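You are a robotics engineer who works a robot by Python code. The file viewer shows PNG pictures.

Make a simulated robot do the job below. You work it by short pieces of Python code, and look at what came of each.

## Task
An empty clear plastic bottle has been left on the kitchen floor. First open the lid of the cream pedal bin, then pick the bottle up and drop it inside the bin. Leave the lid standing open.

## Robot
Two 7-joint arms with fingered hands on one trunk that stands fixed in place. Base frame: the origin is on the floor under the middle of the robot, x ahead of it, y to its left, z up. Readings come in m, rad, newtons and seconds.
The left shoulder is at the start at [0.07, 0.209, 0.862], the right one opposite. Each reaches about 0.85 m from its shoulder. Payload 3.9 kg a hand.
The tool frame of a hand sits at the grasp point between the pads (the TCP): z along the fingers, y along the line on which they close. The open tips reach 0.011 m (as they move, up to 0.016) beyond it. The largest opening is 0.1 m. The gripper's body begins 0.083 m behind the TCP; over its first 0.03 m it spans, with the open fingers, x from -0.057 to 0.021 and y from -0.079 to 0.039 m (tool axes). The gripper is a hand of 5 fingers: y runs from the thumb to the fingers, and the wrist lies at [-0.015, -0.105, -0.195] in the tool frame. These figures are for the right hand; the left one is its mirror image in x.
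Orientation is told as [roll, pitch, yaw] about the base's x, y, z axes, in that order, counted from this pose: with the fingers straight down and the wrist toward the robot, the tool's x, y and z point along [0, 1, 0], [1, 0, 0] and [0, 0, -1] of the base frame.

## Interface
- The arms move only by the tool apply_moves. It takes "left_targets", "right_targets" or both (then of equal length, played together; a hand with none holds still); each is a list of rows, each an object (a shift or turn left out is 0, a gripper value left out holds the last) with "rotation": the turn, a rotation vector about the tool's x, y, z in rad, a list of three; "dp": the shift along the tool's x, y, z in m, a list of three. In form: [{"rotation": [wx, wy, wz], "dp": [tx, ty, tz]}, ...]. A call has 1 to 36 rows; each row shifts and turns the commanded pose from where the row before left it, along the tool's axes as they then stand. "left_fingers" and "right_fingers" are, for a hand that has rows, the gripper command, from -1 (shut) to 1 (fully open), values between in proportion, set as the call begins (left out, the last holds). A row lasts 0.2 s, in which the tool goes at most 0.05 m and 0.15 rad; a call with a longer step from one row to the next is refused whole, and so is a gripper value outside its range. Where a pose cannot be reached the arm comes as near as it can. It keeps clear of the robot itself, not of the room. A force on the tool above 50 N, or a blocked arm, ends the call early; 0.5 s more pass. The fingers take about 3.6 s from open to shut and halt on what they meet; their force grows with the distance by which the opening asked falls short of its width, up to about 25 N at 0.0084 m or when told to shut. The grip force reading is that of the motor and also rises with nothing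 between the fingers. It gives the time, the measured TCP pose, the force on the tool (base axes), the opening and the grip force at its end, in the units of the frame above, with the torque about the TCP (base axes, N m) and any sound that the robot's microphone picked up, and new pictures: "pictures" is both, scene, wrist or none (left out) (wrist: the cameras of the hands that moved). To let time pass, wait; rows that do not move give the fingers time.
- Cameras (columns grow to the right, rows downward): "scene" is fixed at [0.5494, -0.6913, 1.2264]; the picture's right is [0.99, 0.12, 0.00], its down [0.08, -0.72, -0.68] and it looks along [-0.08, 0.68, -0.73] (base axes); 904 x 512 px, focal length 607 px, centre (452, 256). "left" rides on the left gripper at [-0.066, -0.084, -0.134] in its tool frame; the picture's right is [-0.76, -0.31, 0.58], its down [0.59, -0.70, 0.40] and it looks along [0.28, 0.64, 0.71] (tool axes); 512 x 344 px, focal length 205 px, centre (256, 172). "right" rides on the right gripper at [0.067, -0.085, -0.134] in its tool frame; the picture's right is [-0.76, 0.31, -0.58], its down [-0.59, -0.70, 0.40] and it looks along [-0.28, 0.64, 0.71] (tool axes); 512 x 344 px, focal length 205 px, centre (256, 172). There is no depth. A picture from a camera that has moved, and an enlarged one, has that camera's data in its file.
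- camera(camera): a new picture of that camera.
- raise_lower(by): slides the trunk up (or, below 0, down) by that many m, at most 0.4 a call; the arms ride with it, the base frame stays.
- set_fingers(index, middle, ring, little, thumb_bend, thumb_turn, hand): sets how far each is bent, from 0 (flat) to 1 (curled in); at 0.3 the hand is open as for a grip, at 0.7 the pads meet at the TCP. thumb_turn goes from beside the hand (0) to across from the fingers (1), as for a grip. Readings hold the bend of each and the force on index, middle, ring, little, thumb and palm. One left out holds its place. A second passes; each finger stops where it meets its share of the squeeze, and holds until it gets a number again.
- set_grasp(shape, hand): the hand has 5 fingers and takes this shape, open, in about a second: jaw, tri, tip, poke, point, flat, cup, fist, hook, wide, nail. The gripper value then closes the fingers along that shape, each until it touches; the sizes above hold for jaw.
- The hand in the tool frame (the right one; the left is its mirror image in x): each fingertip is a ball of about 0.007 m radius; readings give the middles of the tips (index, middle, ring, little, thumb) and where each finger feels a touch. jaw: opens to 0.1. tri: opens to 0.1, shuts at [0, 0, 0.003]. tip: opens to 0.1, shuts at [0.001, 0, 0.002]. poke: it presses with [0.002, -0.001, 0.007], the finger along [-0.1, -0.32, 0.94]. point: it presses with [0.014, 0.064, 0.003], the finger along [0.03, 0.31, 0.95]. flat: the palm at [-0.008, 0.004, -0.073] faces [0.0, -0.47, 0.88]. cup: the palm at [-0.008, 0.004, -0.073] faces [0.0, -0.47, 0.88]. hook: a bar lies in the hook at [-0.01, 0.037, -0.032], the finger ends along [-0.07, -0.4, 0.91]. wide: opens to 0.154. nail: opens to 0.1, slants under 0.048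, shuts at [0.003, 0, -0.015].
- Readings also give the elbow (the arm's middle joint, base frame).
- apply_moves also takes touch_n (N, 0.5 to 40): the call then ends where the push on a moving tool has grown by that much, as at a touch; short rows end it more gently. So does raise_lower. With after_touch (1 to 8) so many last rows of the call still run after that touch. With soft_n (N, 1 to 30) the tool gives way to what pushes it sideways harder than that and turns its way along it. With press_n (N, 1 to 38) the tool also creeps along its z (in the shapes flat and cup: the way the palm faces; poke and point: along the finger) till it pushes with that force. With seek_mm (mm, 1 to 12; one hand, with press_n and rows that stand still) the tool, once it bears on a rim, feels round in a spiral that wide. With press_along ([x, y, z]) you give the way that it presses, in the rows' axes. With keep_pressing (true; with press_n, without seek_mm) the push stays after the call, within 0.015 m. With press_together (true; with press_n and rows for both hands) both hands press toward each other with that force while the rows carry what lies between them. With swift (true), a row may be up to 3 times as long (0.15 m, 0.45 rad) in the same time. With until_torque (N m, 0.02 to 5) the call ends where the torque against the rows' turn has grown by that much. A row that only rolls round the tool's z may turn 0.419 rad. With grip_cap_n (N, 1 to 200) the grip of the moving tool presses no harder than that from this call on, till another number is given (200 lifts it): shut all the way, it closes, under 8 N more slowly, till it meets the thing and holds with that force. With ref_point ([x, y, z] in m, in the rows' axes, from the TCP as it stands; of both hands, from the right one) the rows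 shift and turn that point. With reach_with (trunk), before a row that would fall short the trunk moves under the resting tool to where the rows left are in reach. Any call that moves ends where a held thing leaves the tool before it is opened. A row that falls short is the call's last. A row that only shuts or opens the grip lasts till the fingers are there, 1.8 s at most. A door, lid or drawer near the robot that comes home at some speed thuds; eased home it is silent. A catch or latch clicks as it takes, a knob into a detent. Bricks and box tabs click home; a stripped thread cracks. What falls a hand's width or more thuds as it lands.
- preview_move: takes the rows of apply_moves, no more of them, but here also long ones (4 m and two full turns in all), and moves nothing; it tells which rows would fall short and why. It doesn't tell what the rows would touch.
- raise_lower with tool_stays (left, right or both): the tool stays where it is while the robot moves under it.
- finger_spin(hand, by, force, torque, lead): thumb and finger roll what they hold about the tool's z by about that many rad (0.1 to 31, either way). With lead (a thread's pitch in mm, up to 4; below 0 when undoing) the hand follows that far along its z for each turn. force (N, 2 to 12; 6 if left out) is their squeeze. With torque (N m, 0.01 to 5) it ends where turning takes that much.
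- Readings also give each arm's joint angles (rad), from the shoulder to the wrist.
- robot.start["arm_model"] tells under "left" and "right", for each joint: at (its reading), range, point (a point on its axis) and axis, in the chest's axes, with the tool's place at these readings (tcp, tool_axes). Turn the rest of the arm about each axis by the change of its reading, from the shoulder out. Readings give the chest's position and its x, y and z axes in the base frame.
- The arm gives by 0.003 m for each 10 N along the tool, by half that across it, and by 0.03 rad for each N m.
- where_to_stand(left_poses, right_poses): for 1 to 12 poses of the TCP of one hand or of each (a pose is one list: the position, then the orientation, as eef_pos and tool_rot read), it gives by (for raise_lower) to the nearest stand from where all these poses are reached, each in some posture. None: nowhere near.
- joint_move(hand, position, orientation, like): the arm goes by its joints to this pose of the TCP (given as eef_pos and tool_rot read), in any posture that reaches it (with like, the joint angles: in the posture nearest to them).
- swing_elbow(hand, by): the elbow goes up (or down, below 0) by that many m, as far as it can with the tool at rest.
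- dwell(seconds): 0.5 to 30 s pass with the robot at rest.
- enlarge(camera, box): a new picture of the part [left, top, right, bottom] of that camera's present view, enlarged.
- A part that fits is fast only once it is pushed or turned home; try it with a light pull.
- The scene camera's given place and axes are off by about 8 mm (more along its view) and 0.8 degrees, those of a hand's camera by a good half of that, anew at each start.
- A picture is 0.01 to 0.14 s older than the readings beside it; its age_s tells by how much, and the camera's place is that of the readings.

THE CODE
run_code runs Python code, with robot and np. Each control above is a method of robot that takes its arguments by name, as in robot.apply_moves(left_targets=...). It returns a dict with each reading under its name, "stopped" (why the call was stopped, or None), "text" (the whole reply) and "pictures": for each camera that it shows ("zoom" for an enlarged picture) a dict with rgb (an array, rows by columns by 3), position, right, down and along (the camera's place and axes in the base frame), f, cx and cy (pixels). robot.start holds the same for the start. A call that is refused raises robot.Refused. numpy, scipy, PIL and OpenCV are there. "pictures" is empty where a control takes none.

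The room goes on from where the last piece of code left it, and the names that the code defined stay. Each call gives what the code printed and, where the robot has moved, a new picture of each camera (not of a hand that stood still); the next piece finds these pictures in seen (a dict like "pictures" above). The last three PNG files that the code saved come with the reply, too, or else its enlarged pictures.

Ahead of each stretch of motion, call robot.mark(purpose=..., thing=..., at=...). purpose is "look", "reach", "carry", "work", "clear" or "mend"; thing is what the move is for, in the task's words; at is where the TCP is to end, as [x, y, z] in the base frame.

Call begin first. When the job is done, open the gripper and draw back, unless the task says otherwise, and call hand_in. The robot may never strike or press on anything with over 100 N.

Request:
begin()

```text
The code runs in /workdir/runs/start0.
time: 0.0
left_eef_pos: [0.5098, 0.2344, 0.7156]
left_tool_rot: [0.001, -0.001, -0.001]
left_ft_force: [-0.3, -0.8, -0.3]
left_torque: [0.0, 0.0, 0.02]
left_finger_gap: 0.0997
left_grasp_force: 0.1
left_shape: jaw
left_bend: [0.3, 0.3, 0.3, 0.3, 0.3, 0.98]
left_finger forces: [0.0, 0.0, 0.0, 0.1, 0.0, 0.1]
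left_fingertips: [[-0.0059, 0.0551, -0.0003], [0.0108, 0.0576, 0.0042], [0.0284, 0.058, 0.0003], [0.0432, 0.0538, -0.0208], [0.0004, -0.0578, 0.0035]]
left_joint angles: [2.95, 0.119, -0.084, 2.194, -0.134, -0.12, 0.051]
left_elbow: [0.1547, 0.2455, 1.1343]
right_eef_pos: [0.5536, -0.2535, 0.7499]
right_tool_rot: [-0.001, 0.0, 0.001]
right_ft_force: [-0.3, 0.0, 0.2]
right_torque: [0.0, 0.0, 0.0]
right_finger_gap: 0.1001
right_grasp_force: 0.1
right_shape: jaw
right_bend: [0.3, 0.3, 0.3, 0.3, 0.3, 0.98]
right_finger forces: [0.0, 0.0, 0.0, 0.1, 0.0, 0.0]
right_fingertips: [[0.0056, 0.0549, 0.0005], [-0.0114, 0.0568, 0.0039], [-0.0277, 0.0571, -0.0003], [-0.0431, 0.0532, -0.0208], [0.0008, -0.0585, 0.0033]]
right_joint angles: [2.904, 0.188, -0.079, 1.991, -0.152, -0.302, 0.101]
right_elbow: [0.1626, -0.2654, 1.1289]
trunk travel left (down, up): [-0.503, 0.337]
chest position: [-0.0, -0.0002, 0.8609]
chest axes: [[1.0, 0.0, 0.0], [0.0, 1.0, 0.0], [0.0, 0.0, 1.0]]
at 0 s; pictures: scene, right, left
```

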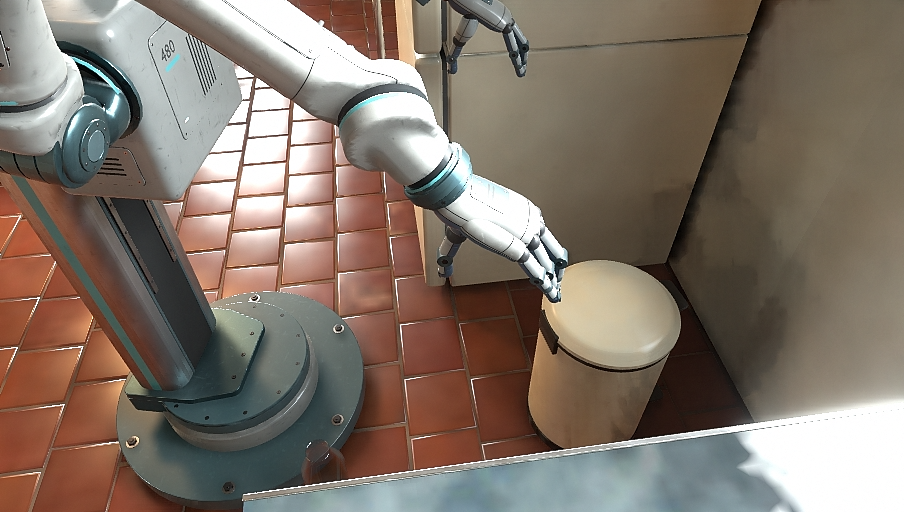

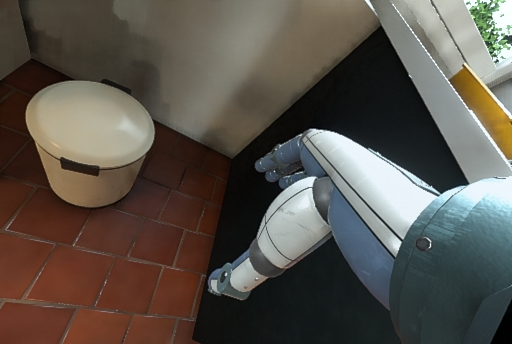

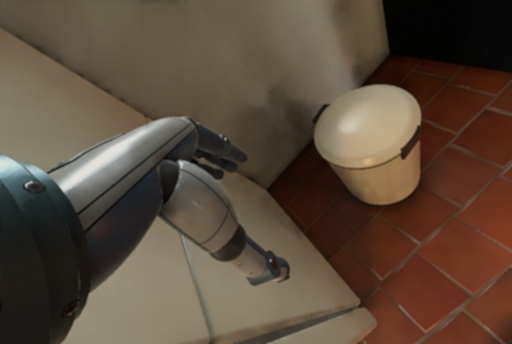

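```python
import numpy as np
from PIL import Image
S=robot.start
print(S.keys())
for k,p in S['pictures'].items():
    print(k,{a:(np.round(b,4).tolist() if a!='rgb' else b.shape) for a,b in p.items()})
print(S['arm_model'])
a=robot.enlarge(camera='scene',box=[490,230,730,470])
b=robot.enlarge(camera='scene',box=[260,400,400,512])
c=robot.enlarge(camera='right',box=[10,60,180,220])
for n,r in zip('abc',(a,b,c)):
    Image.fromarray(r['pictures']['zoom']['rgb']).save(n+'.png')
    print({k:(np.round(v,4).tolist() if k!='rgb' else v.shape) for k,v in r['pictures']['zoom'].items()})
```

```text
dict_keys(['stopped', 'text', 'time', 'left_eef_pos', 'left_tool_rot', 'left_ft_force', 'left_torque', 'left_finger_gap', 'left_grasp_force', 'left_shape', 'left_bend', 'left_finger forces', 'left_fingertips', 'left_joint angles', 'left_elbow', 'right_eef_pos', 'right_tool_rot', 'right_ft_force', 'right_torque', 'right_finger_gap', 'right_grasp_force', 'right_shape', 'right_bend', 'right_finger forces', 'right_fingertips', 'right_joint angles', 'right_elbow', 'trunk travel left (down, up)', 'chest position', 'chest axes', 'pictures', 'arm_model'])
scene {'position': [0.5494, -0.6913, 1.2264], 'right': [0.9933, 0.1153, 0.0], 'down': [0.0841, -0.7244, -0.6842], 'along': [-0.0789, 0.6797, -0.7293], 'f': 607.0, 'cx': 452.0, 'cy': 256.0, 'age_s': 0.023, 'rgb': (512, 904, 3)}
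right {'position': [0.468, -0.1878, 0.8838], 'right': [0.3065, -0.7567, 0.5774], 'down': [-0.7023, -0.5893, -0.3994], 'along': [0.6425, -0.2831, -0.7121], 'f': 205.1, 'cx': 256.0, 'cy': 172.0, 'age_s': 0.036, 'rgb': (344, 512, 3)}
left {'position': [0.4241, 0.1685, 0.8484], 'right': [-0.3081, -0.7572, -0.5761], 'down': [-0.7022, 0.5895, -0.3992], 'along': [0.6419, 0.2815, -0.7133], 'f': 205.1, 'cx': 256.0, 'cy': 172.0, 'age_s': 0.035, 'rgb': (344, 512, 3)}
{'left': {'at': [2.94961, 0.11851, -0.08325, 2.19475, -0.13422, -0.1206, 0.05009], 'range': [[-1.15192, 2.96706], [-0.40143, 2.56563], [-2.56563, 2.56563], [0.03491, 2.51327], [-2.86234, 2.86234], [-2.86234, 2.86234], [-3.00197, 3.00197]], 'point': [[0.07, 0.1395, 0.0], [0.07, 0.2087, 0.0], [0.0864, 0.2189, 0.0843], [0.1536, 0.2452, 0.2749], [0.2486, 0.2493, 0.2161], [0.4047, 0.2488, 0.0485], [0.4378, 0.2488, 0.0045]], 'axis': [[0.0, -1.0, 0.0], [-0.9816, 0.0, 0.1908], [-0.1895, -0.1182, -0.9747], [-0.1041, 0.9896, -0.0997], [-0.6817, 0.002, 0.7316], [-0.3356, -0.8649, 0.3733], [-0.6018, -0.0001, 0.7987]], 'slides': [False, False, False, False, False, False, False], 'tcp': [0.5099, 0.2338, -0.1465], 'tool_axes': [[0.0, 1.0, 0.0], [1.0, 0.0, 0.0], [0.0, 0.0, -1.0]]}, 'right': {'at': [2.90493, 0.18797, -0.07837, 1.99125, -0.15115, -0.30194, 0.10053], 'range': [[-1.15192, 2.96706], [-0.40143, 2.56563], [-2.56563, 2.56563], [0.03491, 2.51327], [-2.86234, 2.86234], [-2.86234, 2.86234], [-3.00197, 3.00197]], 'point': [[0.07, -0.1395, 0.0], [0.07, -0.2087, 0.0], [0.0899, -0.2249, 0.0826], [0.165, -0.2649, 0.2678], [0.2679, -0.2702, 0.2243], [0.4483, -0.2688, 0.0831], [0.4814, -0.2688, 0.0392]], 'axis': [[0.0, -1.0, 0.0], [0.9721, 0.0, -0.2344], [0.2303, -0.1868, 0.955], [0.1198, 0.9794, 0.1627], [0.7876, 0.006, -0.6161], [0.3702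, -0.8617, -0.347], [0.6019, -0.0003, -0.7986]], 'slides': [False, False, False, False, False, False, False], 'tcp': [0.5535, -0.2539, -0.1118], 'tool_axes': [[0.0003, 1.0, -0.0002], [1.0, -0.0003, 0.0001], [0.0001, -0.0002, -1.0]]}}
{'position': [0.5494, -0.6913, 1.2264], 'right': [0.9933, 0.1153, 0.0], 'down': [0.0841, -0.7244, -0.6842], 'along': [-0.0789, 0.6797, -0.7293], 'f': 1295.0, 'cx': 114.9, 'cy': 55.5, 'age_s': 0.023, 'rgb': (512, 904, 3)}
{'position': [0.5494, -0.6913, 1.2264], 'right': [0.9933, 0.1153, 0.0], 'down': [0.0841, -0.7244, -0.6842], 'along': [-0.0789, 0.6797, -0.7293], 'f': 2775.1, 'cx': 1009.7, 'cy': -658.3, 'age_s': 0.023, 'rgb': (512, 904, 3)}
{'position': [0.468, -0.1878, 0.8838], 'right': [0.3065, -0.7567, 0.5774], 'down': [-0.7023, -0.5893, -0.3994], 'along': [0.6425, -0.2831, -0.7121], 'f': 441.0, 'cx': 550.4, 'cy': 240.8, 'age_s': 0.036, 'rgb': (344, 512, 3)}
at 0 s; pictures: a.png, b.png, c.png
```

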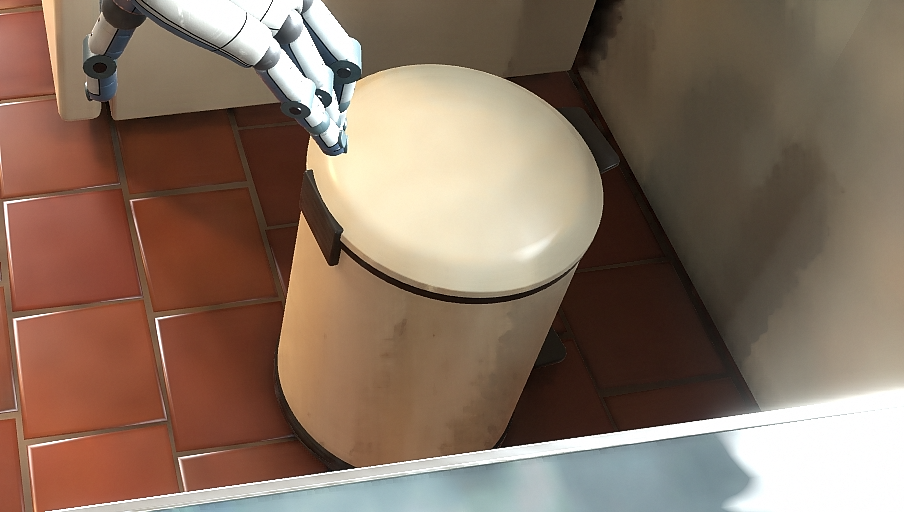

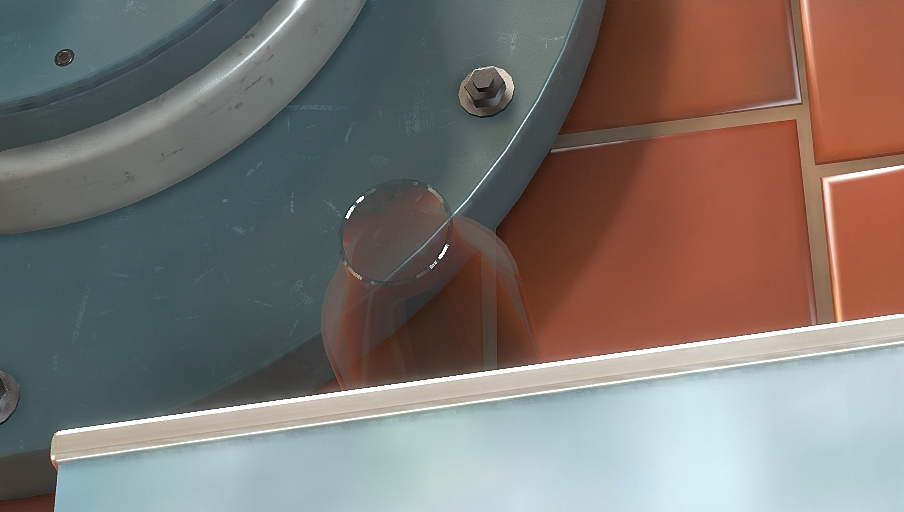

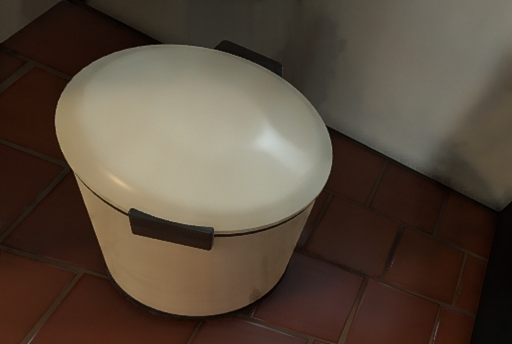

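```python
Z={}
def zoom(cam,box,name,gamma=1.0):
    r=robot.enlarge(camera=cam,box=box)
    p=r['pictures']['zoom']; Z[name]=p
    im=p['rgb']
    if gamma!=1: im=(255*(im/255.)**gamma).astype(np.uint8)
    Image.fromarray(im).save(name+'.png')
    return p
zoom('scene',[640,255,740,345],'s_tab',0.6)
zoom('scene',[590,345,710,445],'s_ped',0.5)
zoom('left',[295,70,445,215],'l_bin',0.7)
```

```text
at 0 s; pictures: s_tab.png, s_ped.png, l_bin.png
```

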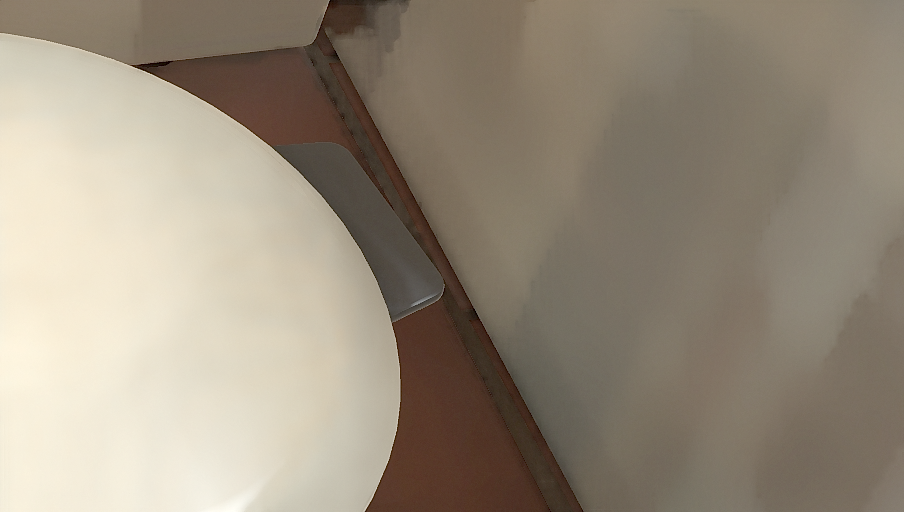

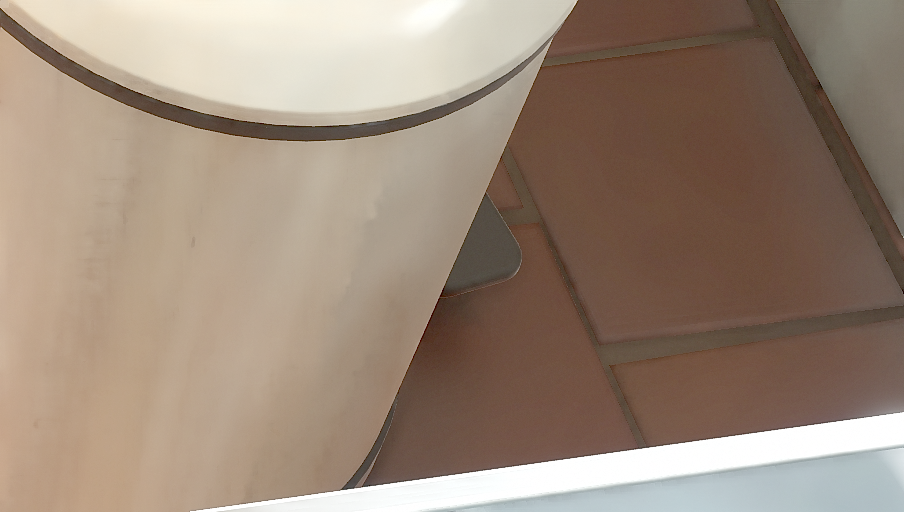

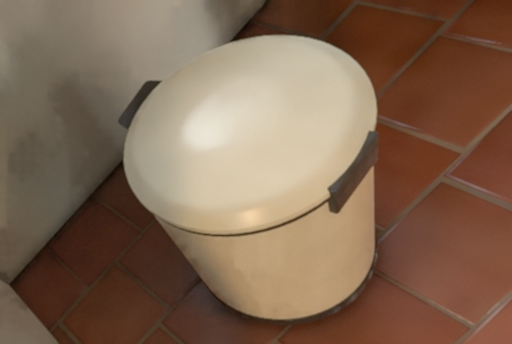

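```python
zoom('scene',[510,290,610,370],'s_hinge',0.6)
zoom('right',[85,65,150,110],'r_tab',0.6)
zoom('right',[45,140,115,190],'r_hinge',0.6)
```

```text
at 0 s; pictures: s_hinge.png, r_tab.png, r_hinge.png
```

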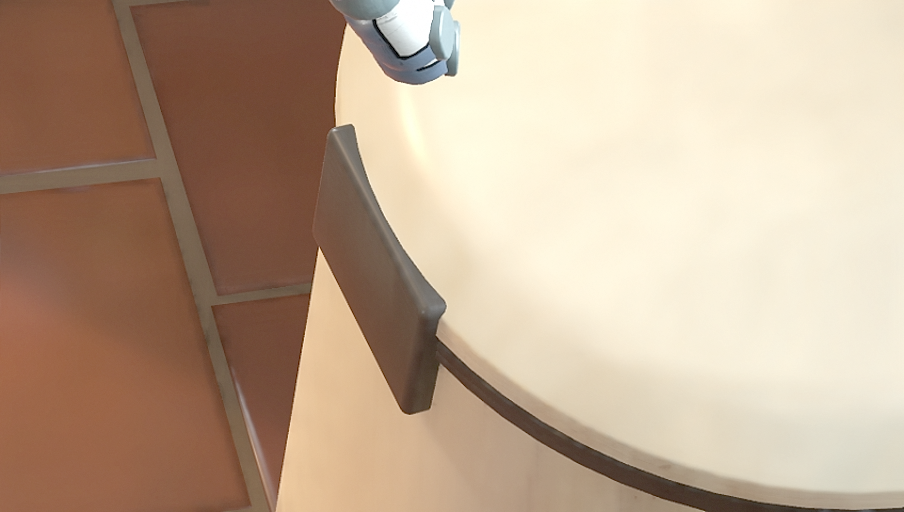

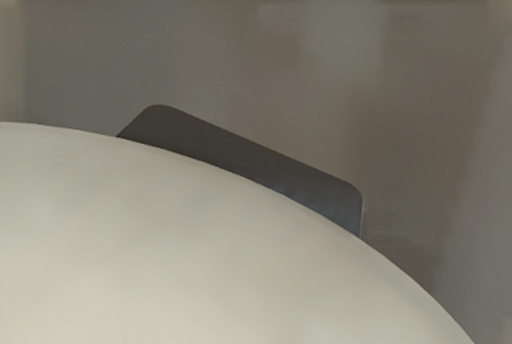

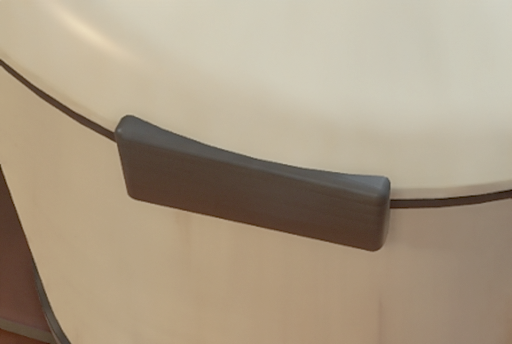

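```python
def ray(p,u,v):
    d=np.array(p['along'])+np.array(p['right'])*(u-p['cx'])/p['f']+np.array(p['down'])*(v-p['cy'])/p['f']
    return np.array(p['position']),d/np.linalg.norm(d)
def tri(*obs):
    A=np.zeros((3,3));b=np.zeros(3);rs=[ray(*o) for o in obs]
    for o,d in rs:
        M=np.eye(3)-np.outer(d,d);A+=M;b+=M@o
    x=np.linalg.solve(A,b)
    return x,[float(np.linalg.norm(np.cross(x-o,d))) for o,d in rs]
def onz(p,u,v,z):
    o,d=ray(p,u,v);return o+d*(z-o[2])/d[2]
def proj(p,X):
    X=np.asarray(X)-np.array(p['position']);z=X@np.array(p['along'])
    return np.stack([p['cx']+p['f']*(X@np.array(p['right']))/z,p['cy']+p['f']*(X@np.array(p['down']))/z],-1)
np.set_printoptions(precision=4,suppress=True,linewidth=150)
print('hinge top +y',tri((Z['s_hinge'],343,128),(Z['r_hinge'],127,120),(Z['l_bin'],332,188)))
print('hinge top -y',tri((Z['s_hinge'],436,309),(Z['r_hinge'],385,182),(Z['l_bin'],374,133)))
print('hinge bot -y',tri((Z['s_hinge'],409,412),(Z['r_hinge'],377,250),(Z['l_bin'],377,161)))
print('hinge bot +y',tri((Z['s_hinge'],315,236),(Z['r_hinge'],129,196),(Z['l_bin'],337,213)))
print('tab +y',tri((Z['s_tab'],342,145),(Z['r_tab'],157,104),(Z['l_bin'],119,122)))
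print('tab -y',tri((Z['s_tab'],443,290),(Z['r_tab'],361,191),(Z['l_bin'],147,82)))
P=S['pictures']
sc=P['scene']
print('wall floor',onz(sc,668,262,0),onz(sc,752,420,0))
print('fridge',onz(sc,450,287,0.0),onz(sc,667,263,0))
print('wall right cam',onz(P['right'],231,158,0),onz(P['right'],32,59,0),onz(P['right'],193,340,0))
print('left cam',onz(P['left'],388,55,0),onz(P['left'],268,190,0),onz(P['left'],511,69,0),onz(P['left'],360,302,0))
for z in (0.15,0.2,0.25,0.3): print('bottle top',z,onz(b['pictures']['zoom'],396,232,z))
for z in (0.8,0.85,0.9,0.95): print('counter edge',z,onz(sc,244,494,z),onz(sc,900,401,z))
```

```text
hinge top +y (array([0.6439, 0.0178, 0.3492]), [0.009817825219275003, 0.0022300382099696738, 0.010898658872084941])
hinge top -y (array([ 0.6694, -0.0423,  0.3475]), [0.008614149217648808, 0.0018904069773074566, 0.009492385749104229])
hinge bot -y (array([ 0.6672, -0.0434,  0.2973]), [0.007579555636702614, 0.002711478037149414, 0.009702892114446476])
hinge bot +y (array([0.6412, 0.0179, 0.2977]), [0.009989571224611067, 0.0036303088070738115, 0.011856176691298669])
tab +y (array([0.8841, 0.1191, 0.3475]), [0.007451756185039467, 0.002945043011685215, 0.010382013657652152])
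tab -y (array([0.9095, 0.0598, 0.3468]), [0.007849797724990207, 0.0031554827608990055, 0.010968514360766256])
wall floor [1.0083 0.4976 0.    ] [1.1326 0.0344 0.    ]
fridge [0.4244 0.3395 0.    ] [1.0051 0.4935 0.    ]
wall right cam [ 1.2323 -0.3641  0.    ] [1.0149 0.4955 0.    ] [ 0.4485 -0.5753  0.    ]
left cam [ 1.2604 -0.3686  0.    ] [1.0341 0.482  0.    ] [ 0.8462 -0.4914  0.    ] [0.4515 0.3513 0.    ]
bottle top 0.15 [ 0.2413 -0.2128  0.15  ]
bottle top 0.2 [ 0.2556 -0.235   0.2   ]
bottle top 0.25 [ 0.2699 -0.2572  0.25  ]
bottle top 0.3 [ 0.2842 -0.2795  0.3   ]
counter edge 0.8 [ 0.3843 -0.5391  0.8   ] [ 0.8715 -0.4087  0.8   ]
counter edge 0.85 [ 0.4036 -0.5569  0.85  ] [ 0.8337 -0.4418  0.85  ]
counter edge 0.9 [ 0.423  -0.5748  0.9   ] [ 0.7959 -0.4749  0.9   ]
counter edge 0.95 [ 0.4424 -0.5926  0.95  ] [ 0.7582 -0.5081  0.95  ]
at 0 s; pictures: none, as the robot has not moved
```

```python
import cv2
def hires(cam,k=3):
    base=robot.camera(camera=cam)['pictures'][cam]
    H,W=base['rgb'].shape[:2]
    out=np.zeros((H*k,W*k,3),np.uint8)
    for i in range(k):
        for j in range(k):
            p=robot.enlarge(camera=cam,box=[W*j/k,H*i/k,W*(j+1)/k,H*(i+1)/k])['pictures']['zoom']
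            s=base['f']*k/p['f']
            M=np.array([[s,0,base['cx']*k-s*p['cx']+0.5*s-0.5-W*j],[0,s,base['cy']*k-s*p['cy']+0.5*s-0.5-H*i]])
            out[H*i:H*(i+1),W*j:W*(j+1)]=cv2.warpAffine(p['rgb'],M,(W,H),flags=cv2.INTER_LINEAR,borderMode=cv2.BORDER_REPLICATE)
    q=dict(base);q.update(rgb=out,f=base['f']*k,cx=base['cx']*k,cy=base['cy']*k)
    return q
def gam(im,g): return (255*(im/255.)**g).astype(np.uint8)
H0={c:hires(c) for c in ('scene','left','right')}
for c in H0: Image.fromarray(gam(H0[c]['rgb'],0.7)).save('h_'+c+'.png')
```

```text
at 0 s; pictures: h_left.png, h_right.png
```

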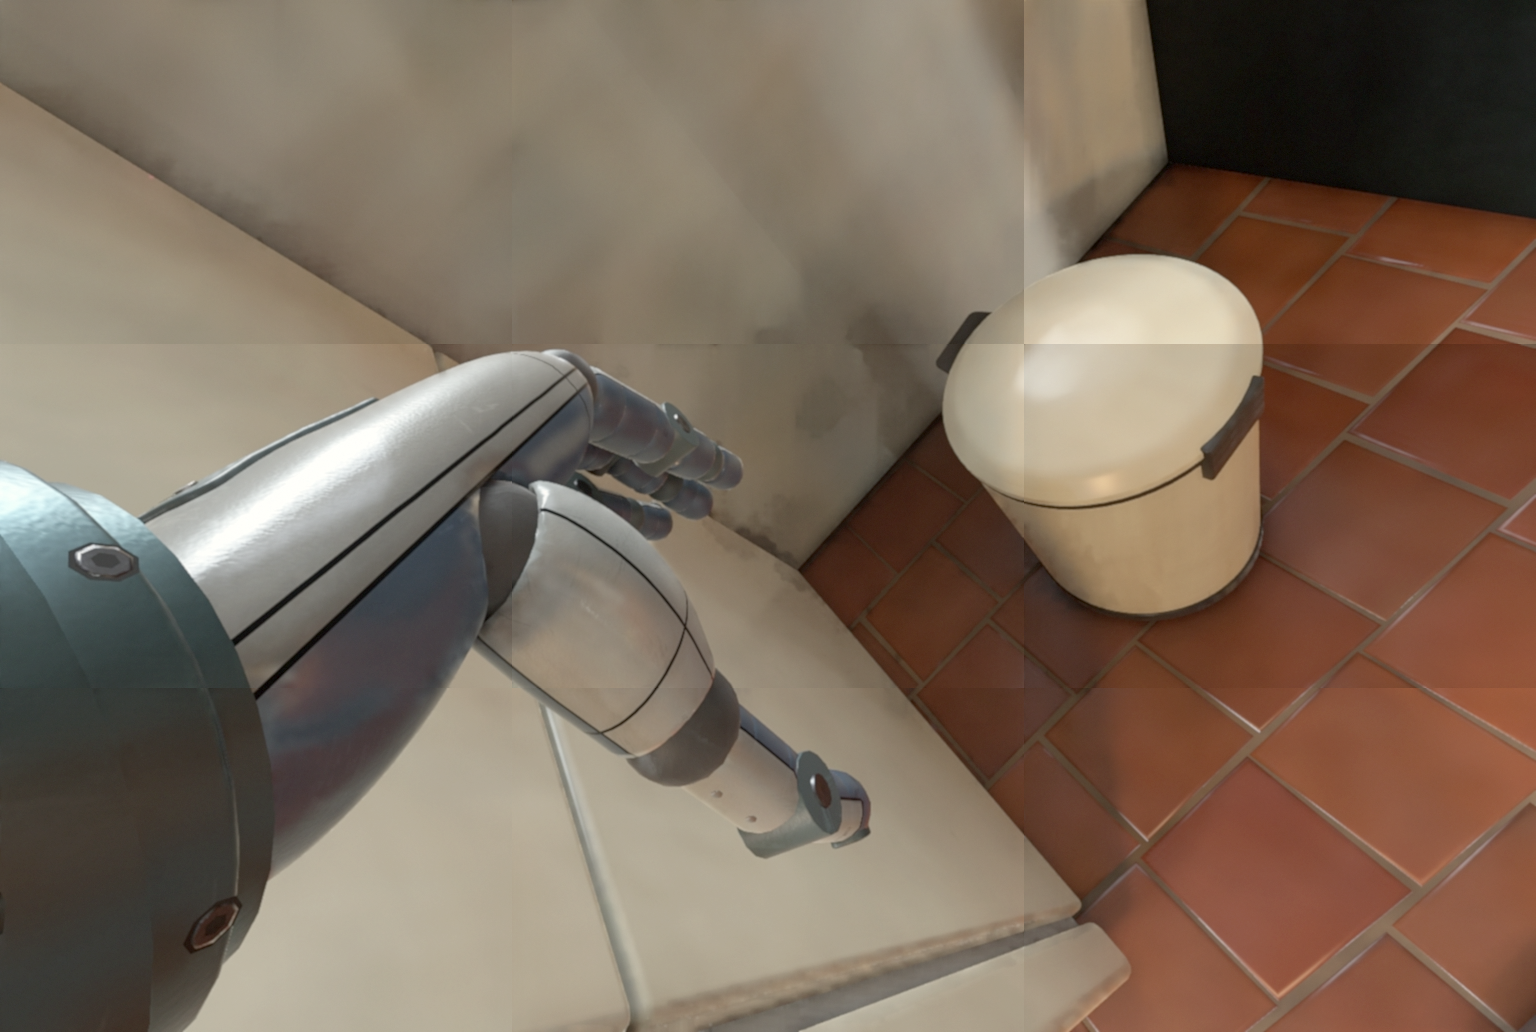

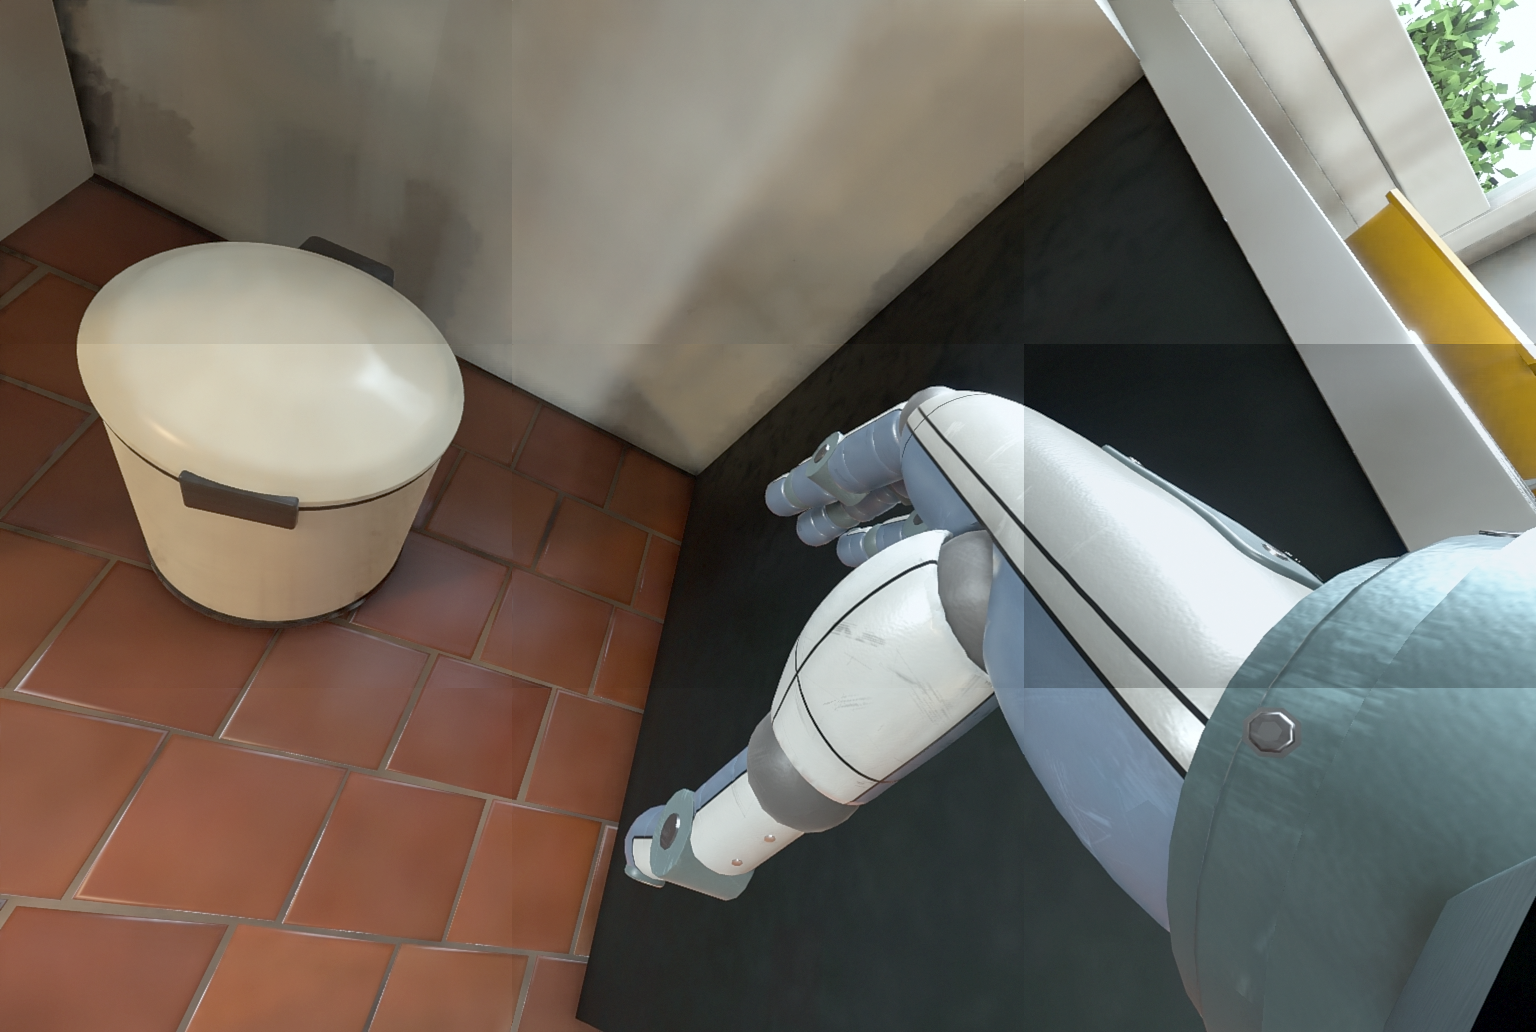

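```python
def topdown(p,z=0,x0=0.2,x1=1.3,y0=-0.6,y1=0.55,s=0.00125):
    xs=np.arange(x0,x1,s);ys=np.arange(y1,y0,-s)
    X,Y=np.meshgrid(xs,ys);W=np.stack([X,Y,np.full_like(X,z)],-1)
    uv=proj(p,W).astype(np.float32)
    return cv2.remap(p['rgb'],uv[...,0]-0.5,uv[...,1]-0.5,cv2.INTER_LINEAR)
TD={c:topdown(H0[c]) for c in H0}
for c in TD: Image.fromarray(gam(TD[c],0.6)).save('td_'+c+'.png')
```

```text
at 0 s; pictures: td_scene.png, td_left.png, td_right.png
```

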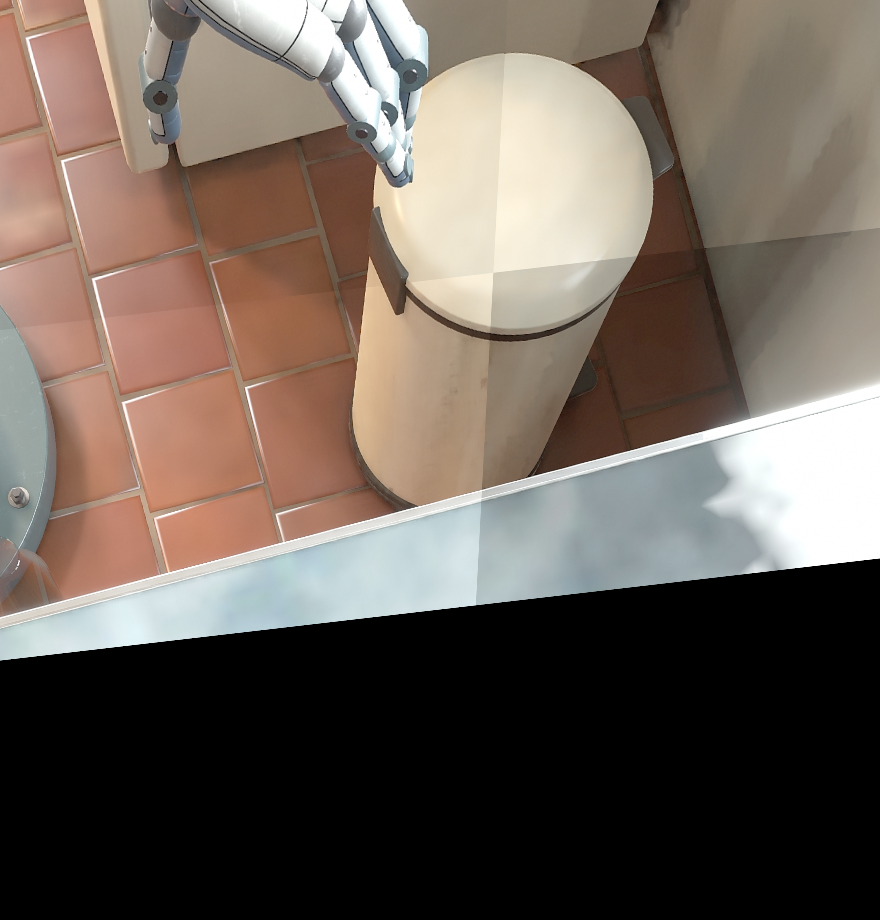

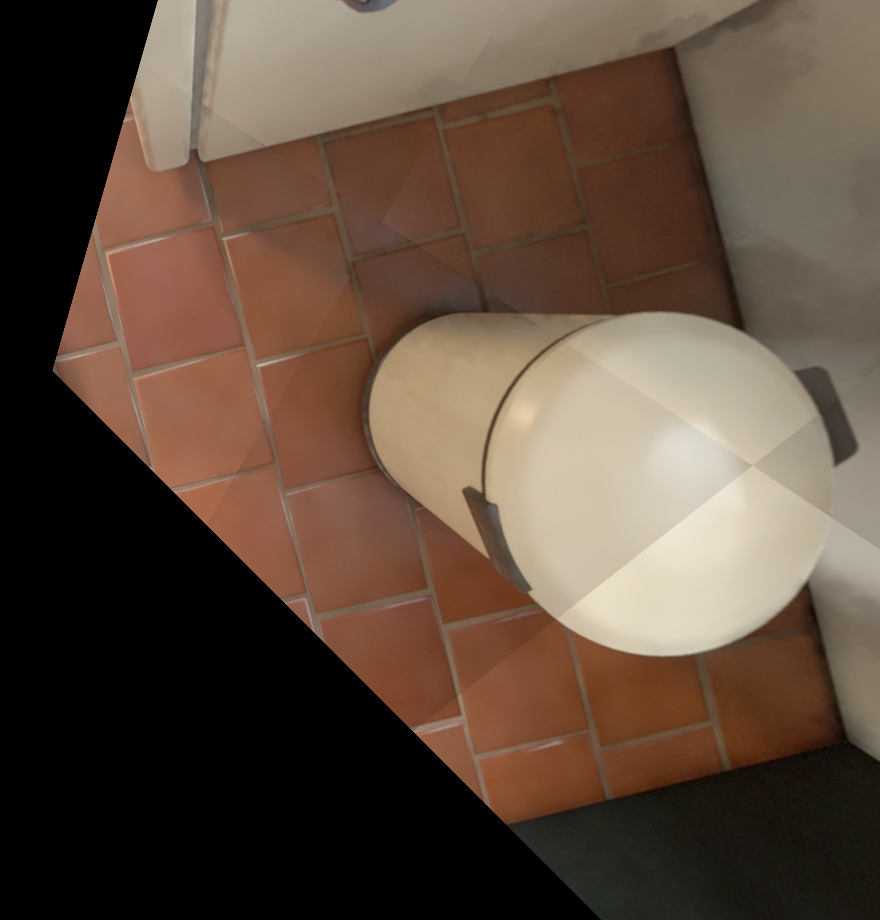

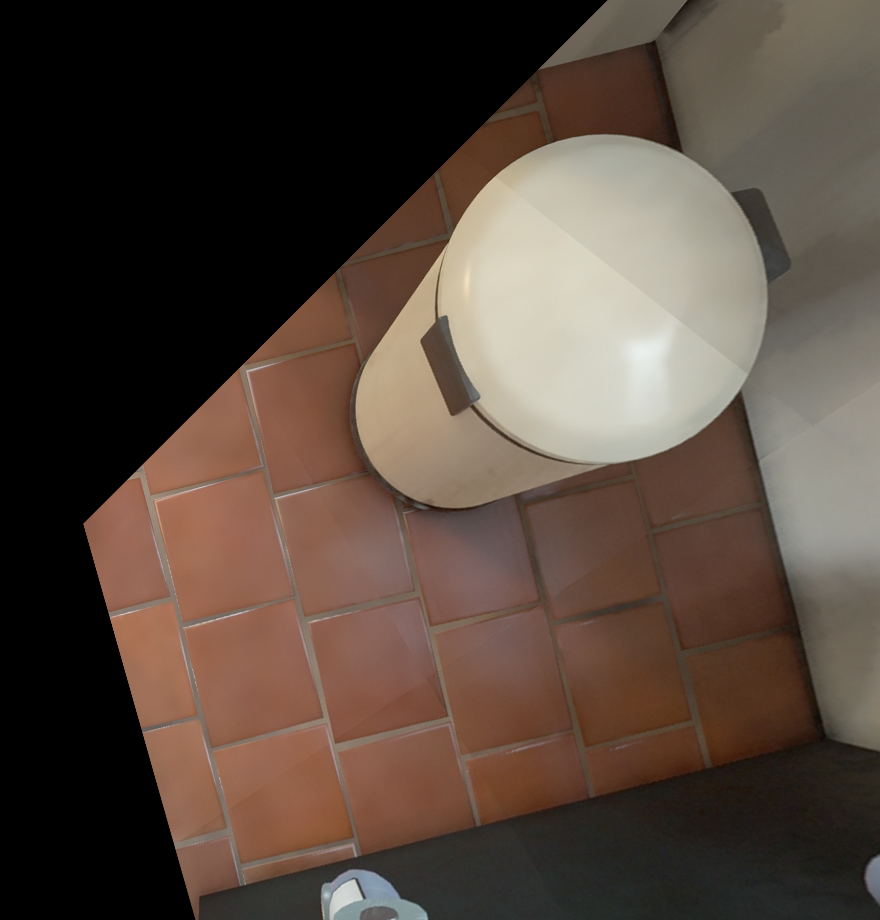

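```python
zoom('scene',[100,280,380,512],'s_base',0.8)
zoom('scene',[425,220,585,310],'s_rh',0.8)
zoom('scene',[420,0,560,85],'s_lh',0.6)
def tool_R(rot):
    from scipy.spatial.transform import Rotation as Rot
    return Rot.from_euler('xyz',rot).as_matrix()@np.array([[0,1,0],[1,0,0],[0,0,-1.]])
for h,n in (('right','s_rh'),('left','s_lh')):
    R=tool_R(S[h+'_tool_rot']);T=np.array(S[h+'_eef_pos'])+np.array(S[h+'_fingertips'])@R.T
    print(h,T,proj(Z[n],T),proj(H0[h],T))
```

```text
right [[ 0.6085 -0.2478  0.7494]
 [ 0.6104 -0.2648  0.746 ]
 [ 0.6107 -0.2811  0.7502]
 [ 0.6068 -0.2965  0.7707]
 [ 0.4951 -0.2528  0.7466]] [[736.8484 258.9306]
 [745.0431 339.5565]
 [749.9259 392.0156]
 [742.6866 381.3608]
 [134.7615 236.9381]] [[801.0185 486.8905]
 [833.1631 517.2255]
 [875.4925 539.4236]
 [950.7512 551.9604]
 [667.7231 857.2806]]
left [[0.5649 0.2284 0.7159]
 [0.5674 0.2451 0.7115]
 [0.5678 0.2627 0.7154]
 [0.5636 0.2775 0.7365]
 [0.452  0.2349 0.712 ]] [[668.8386 383.1727]
 [678.5067 367.7924]
 [683.2047 323.0402]
 [676.5649 225.0962]
 [259.3761 360.1941]] [[729.9837 483.5046]
 [700.1158 513.7004]
 [655.6512 538.2562]
 [580.1735 549.7361]
 [858.5993 855.9728]]
at 0 s; pictures: s_base.png, s_rh.png, s_lh.png
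```

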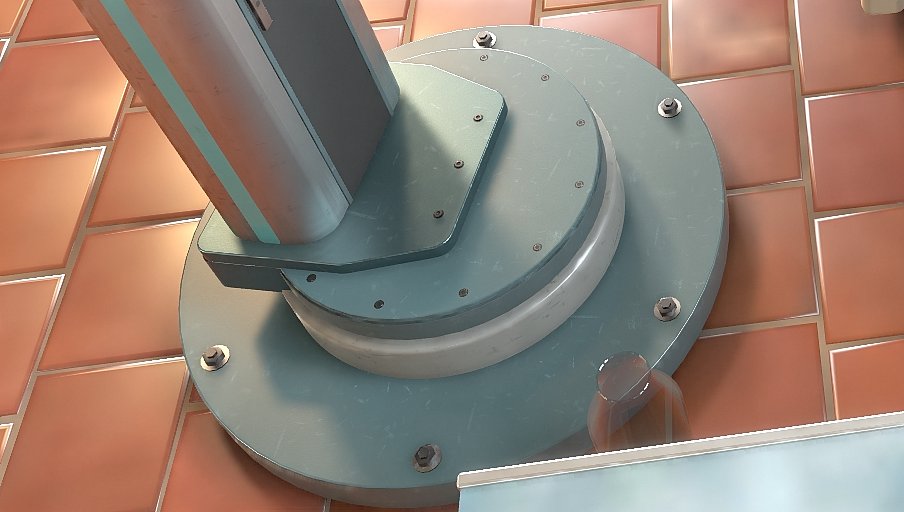

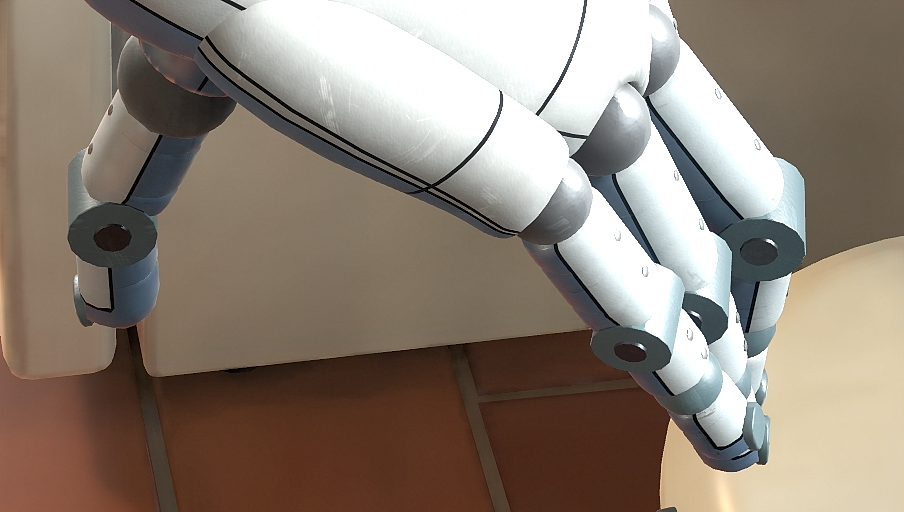

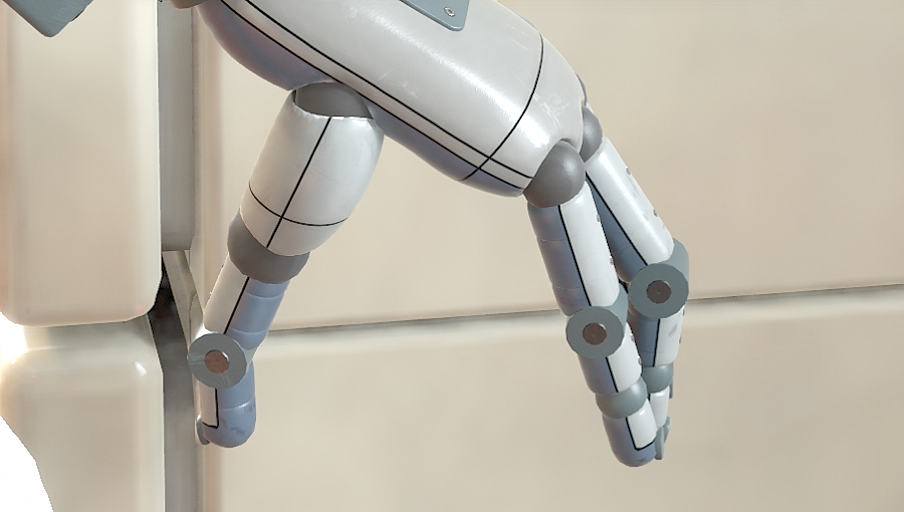

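```python
from scipy.optimize import least_squares
from scipy.spatial.transform import Rotation as Rot
fl=[dict(scene=(245,386),left=(256,364),right=(245,370)),dict(scene=(265,484),left=(276,465),right=(265,469)),dict(scene=(275,512),left=(286,492),right=(275,497)),
dict(scene=(152,513),right=(153,497)),dict(scene=(92,277),left=(105,252)),dict(scene=(202,247),left=(216,224)),dict(scene=(321,232),left=(335,210)),dict(scene=(121,401),left=(133,377)),
dict(left=(434,592),right=(420,595)),dict(left=(444,625),right=(431,629)),dict(left=(476,758),right=(463,759)),dict(left=(715,721),right=(696,723)),dict(left=(555,101),right=(540,107)),dict(left=(596,740),right=(581,742))]
def feat(im):
    im=im.astype(np.float32)+3; g=im[...,1]/im[...,0]
    return cv2.GaussianBlur(g,(0,0),1.2)-cv2.GaussianBlur(g,(0,0),6)
F={c:feat(TD[c]) for c in TD}
FO=[]
for d in fl:
    cs=list(d);c0=cs[0];u,v=d[c0];w=16
    t=F[c0][v-w:v+w+1,u-w:u+w+1];o={c0:(u,v)}
    for c in cs[1:]:
        u2,v2=d[c];m=5
        r=cv2.matchTemplate(F[c][v2-w-m:v2+w+m+1,u2-w-m:u2+w+m+1],t,cv2.TM_CCOEFF_NORMED)
        r2=cv2.resize(r,None,fx=10,fy=10,interpolation=cv2.INTER_CUBIC);i,j=np.unravel_index(r2.argmax(),r2.shape)
        o[c]=(u2-m+(j+.5)/10-.5,v2-m+(i+.5)/10-.5)
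    FO.append({c:proj(H0[c],[0.2+o[c][0]*0.00125,0.55-o[c][1]*0.00125,0]) for c in o})
def corr(p,e):
    Rm=np.array([p['right'],p['down'],p['along']]).T
    R2=Rm@Rot.from_rotvec(e[3:]).as_matrix();q=dict(p)
    q.update(position=np.array(p['position'])+Rm@e[:3],right=R2[:,0],down=R2[:,1],along=R2[:,2]);return q
pts=[[('scene','s_hinge',343,128),('right','r_hinge',127,120),('left','l_bin',332,188)],
[('scene','s_hinge',436,309),('right','r_hinge',385,182),('left','l_bin',374,133)],
[('scene','s_hinge',409,412),('right','r_hinge',377,250),('left','l_bin',377,161)],
[('scene','s_hinge',315,236),('right','r_hinge',129,196),('left','l_bin',337,213)],
[('scene','s_tab',342,145),('right','r_tab',157,104),('left','l_bin',119,122)],
[('scene','s_tab',443,288),('right','r_tab',360,191),('left','l_bin',147,82)]]
tips={h:np.array(S[h+'_eef_pos'])+np.array(S[h+'_fingertips'])@tool_R(S[h+'_tool_rot']).T for h in('left','right')}
known=[('scene',Z['s_rh'],tips['right'][4],(121,292),10),('scene',Z['s_rh'],tips['right'][2],(733,440),10),('scene',Z['s_lh'],tips['left'][4],(229,421),7),('scene',Z['s_lh'],tips['left'][0],(635,442),6),
('right',H0['right'],tips['right'][0],(785,497),5),('right',H0['right'],tips['right'][1],(817,527),5),('right',H0['right'],tips['right'][2],(857,548),5),
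('left',H0['left'],tips['left'][0],(722,469),5),('left',H0['left'],tips['left'][1],(692,499),5),('left',H0['left'],tips['left'][2],(651,519),5)]
bolts=[(484,40),(669,108),(667,309),(427,458),(215,358)]
cams=['scene','left','right']
def res(x):
    E={c:x[6*i:6*i+6] for i,c in enumerate(cams)};r=[]
    for c in cams:
        k=1 if c=='scene' else .6
        r+=list(E[c][:3]/(k*np.array([.005,.005,.008])))+list(E[c][3:]/(k*.009))
    k=18
    for o in FO:
        X=[x[k],x[k+1],0];k+=2
        for c in o: r+=list((proj(corr(H0[c],E[c]),X)-o[c])/1.0)
    for o in pts:
        X=x[k:k+3];k+=3
        for c,n,u,v in o: r+=list((proj(corr(Z[n],E[c]),X)-[u,v])/(Z[n]['f']*.002))
    for c,p,X,uv,s in known: r+=list((proj(corr(p,E[c]),X)-uv)/s)
    rb,zb,ph=x[k:k+3]
    for i,uv in enumerate(bolts):
        a=ph-i*np.pi/3;r+=list((proj(corr(Z['s_base'],E['scene']),[rb*np.cos(a),rb*np.sin(a),zb])-uv)/1.5)
    return np.array(r)
x0=[0]*18
for o in FO: c=list(o)[0];x0+=list(onz(H0[c],*o[c],0)[:2])
for o in pts: x0+=list(tri(*[(Z[n],u,v) for c,n,u,v in o])[0])
x0+=[.25,.03,np.pi/2]
sol=least_squares(res,x0,loss='soft_l1',x_scale=0.01)
x=sol.x;E={c:x[6*i:6*i+6] for i,c in enumerate(cams)}
print(E);print(np.round(sol.fun,1));print(x[-21:].reshape(-1,3))
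```

```text
{'scene': array([-0.0002, -0.0019, -0.0009,  0.0133,  0.005 ,  0.0132]), 'left': array([ 0.0029,  0.0034, -0.0096, -0.008 ,  0.002 , -0.0019]), 'right': array([ 0.0039, -0.0019, -0.0106,  0.0059,  0.0016, -0.0032])}
[-0.  -0.4 -0.1  1.5  0.6  1.5  1.   1.1 -2.  -1.5  0.4 -0.4  1.3 -0.6 -2.2  1.1  0.3 -0.6 -0.4  0.3  0.  -0.7 -0.4 -0.4  0.6  0.5 -0.   2.2 -0.
  0.  -0.6 -0.3 -0.4 -1.5  0.1  0.4  0.3 -0.1  0.   0.4  0.5 -0.3  0.4  0.1  0.   0.2 -0.2  0.2 -0.1  0.1 -0.1 -0.  -0.5 -0.4  0.1 -0.6  0.2  0.4
  0.2 -0.3  0.4  0.2  0.  -0.7  0.3  0.3  0.2 -0.6  0.   0.2  0.2 -0.  -0.2  0.3  0.2  0.1 -0.   0.1  0.2  0.1  0.4 -0.1  0.  -0.1  0.2  0.2  0.3
  0.2 -0.5  0.9 -0.4 -0.7 -0.1  0.8 -0.4  0.  -0.1 -0.4  0.2 -0.5  0.5 -0.7  0.7  1.1 -0.7  0.1  0.   0.4 -0.8 -0.3  0.1  0.2 -0.3  0.2 -0.2 -0.3
 -0.1  0.1  0.3 -0.  -0.3  0.  -0.2 -0.5  0.4  0.1  0.2 -0.2  0.3 -0.1  0.   0.2  0.4  0.1  0.1  0.8  0.2  0.5  0.3 -0.3 -0.1 -0.3 -0.2 -0.   0.
  0.1]
[[ 0.6389  0.0202  0.3612]
 [ 0.6644 -0.0399  0.3587]
 [ 0.6618 -0.0411  0.3088]
 [ 0.6355  0.0206  0.3116]
 [ 0.8812  0.1226  0.3537]
 [ 0.9069  0.0631  0.3529]
 [ 0.244   0.0539  1.7925]]
at 0 s; pictures: none, as the robot has not moved
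```

```python
Z['a']=a['pictures']['zoom'];Z['b']=b['pictures']['zoom'];Z['c']=robot.enlarge(camera='right',box=[10,60,180,220])['pictures']['zoom']
pa=corr(Z['a'],E['scene']);pl=corr(H0['left'],E['left']);pr=corr(H0['right'],E['right']);ps=corr(H0['scene'],E['scene'])
lid=[(pa,430,64),(pa,603,192),(pa,545,100),(pa,360,80),(pa,307,150),(pa,585,252),(pl,944,405),(pl,1135,254),(pl,1263,345),(pl,1020,293),(pl,1230,283),(pl,965,465),(pr,77,345),(pr,235,242),(pr,464,395),(pr,380,280),(pr,130,266),(pr,450,443)]
ring=[(pa,480,303),(pa,400,287),(pa,350,257),(pa,540,291),(pl,1070,509),(pl,1150,494),(pl,1010,499),(pr,310,510),(pr,400,490),(pr,140,460)]
foot=[(pl,1150,619),(pl,1230,589),(pl,1262,545),(pl,1090,606),(pr,280,629),(pr,200,614),(pr,160,578),(pr,370,597),(pa,276,380),(pa,300,438),(pa,330,466)]
def fitc(obs,z0,fixz=False):
    f=lambda x:[np.linalg.norm(onz(p,u,v,z0 if fixz else x[2])[:2]-x[:2])-x[3] for p,u,v in obs]
    s=least_squares(f,[.77,.03,z0,.12]);return s.x,np.abs(s.fun).max()
print('lid',fitc(lid,.35));print('ring',fitc(ring,.34));print('foot',fitc(foot,0))
pb=corr(Z['b'],E['scene'])
for z in (0.15,0.2,0.25,0.3): print('bottle top',z,onz(pb,396,232,z),np.linalg.norm(onz(pb,340,232,z)-onz(pb,452,232,z)))
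sc=corr(P['scene'],E['scene'])
print('wall',onz(sc,668,262,0),onz(sc,752,420,0),onz(pl,1168,163,0),onz(pr,696,474,0))
print('cabinet',onz(pr,577,1018,0),onz(pl,1535,218,0))
print('fridge corner',tri((sc,451,287),(pl,1079,910)),tri((sc,428,286),(pl,1130,972)))
for z in (0.8,0.85,0.9,0.95): print('counter edge',z,onz(sc,244,494,z),onz(sc,900,401,z))
print('base r',onz(corr(Z['s_base'],E['scene']),724,190,0.05))
```

```text
lid (array([0.762 , 0.0372, 0.3563, 0.1249]), np.float64(0.0016531629397193853))
ring (array([0.7617, 0.0365, 0.3433, 0.1253]), np.float64(0.0007193775485989373))
foot (array([0.7593, 0.0349, 0.0102, 0.1228]), np.float64(0.002671059394508457))
bottle top 0.15 [ 0.237  -0.1898  0.15  ] 0.046283708201198
bottle top 0.2 [ 0.2514 -0.213   0.2   ] 0.04413767661759345
bottle top 0.25 [ 0.2659 -0.2363  0.25  ] 0.04199164503398889
bottle top 0.3 [ 0.2804 -0.2595  0.3   ] 0.03984561345038437
wall [1.0204 0.5212 0.    ] [1.1368 0.0471 0.    ] [ 1.2444 -0.3714 -0.    ] [ 1.25   -0.3682  0.    ]
cabinet [ 0.4508 -0.5769  0.    ] [ 0.8227 -0.4828  0.    ]
fridge corner (array([0.4326, 0.3462, 0.0286]), [0.0005278400872619991, 0.000527840087262095]) (array([0.374 , 0.3287, 0.046 ]), [0.0013465927956850263, 0.0013465927956849777])
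counter edge 0.8 [ 0.3811 -0.5289  0.8   ] [ 0.8744 -0.4046  0.8   ]
counter edge 0.85 [ 0.4007 -0.5478  0.85  ] [ 0.8364 -0.438   0.85  ]
counter edge 0.9 [ 0.4203 -0.5667  0.9   ] [ 0.7985 -0.4714  0.9   ]
counter edge 0.95 [ 0.4399 -0.5856  0.95  ] [ 0.7605 -0.5048  0.95  ]
base r [0.2595 0.069  0.05  ]
at 0 s; pictures: 044_zoom.png
```

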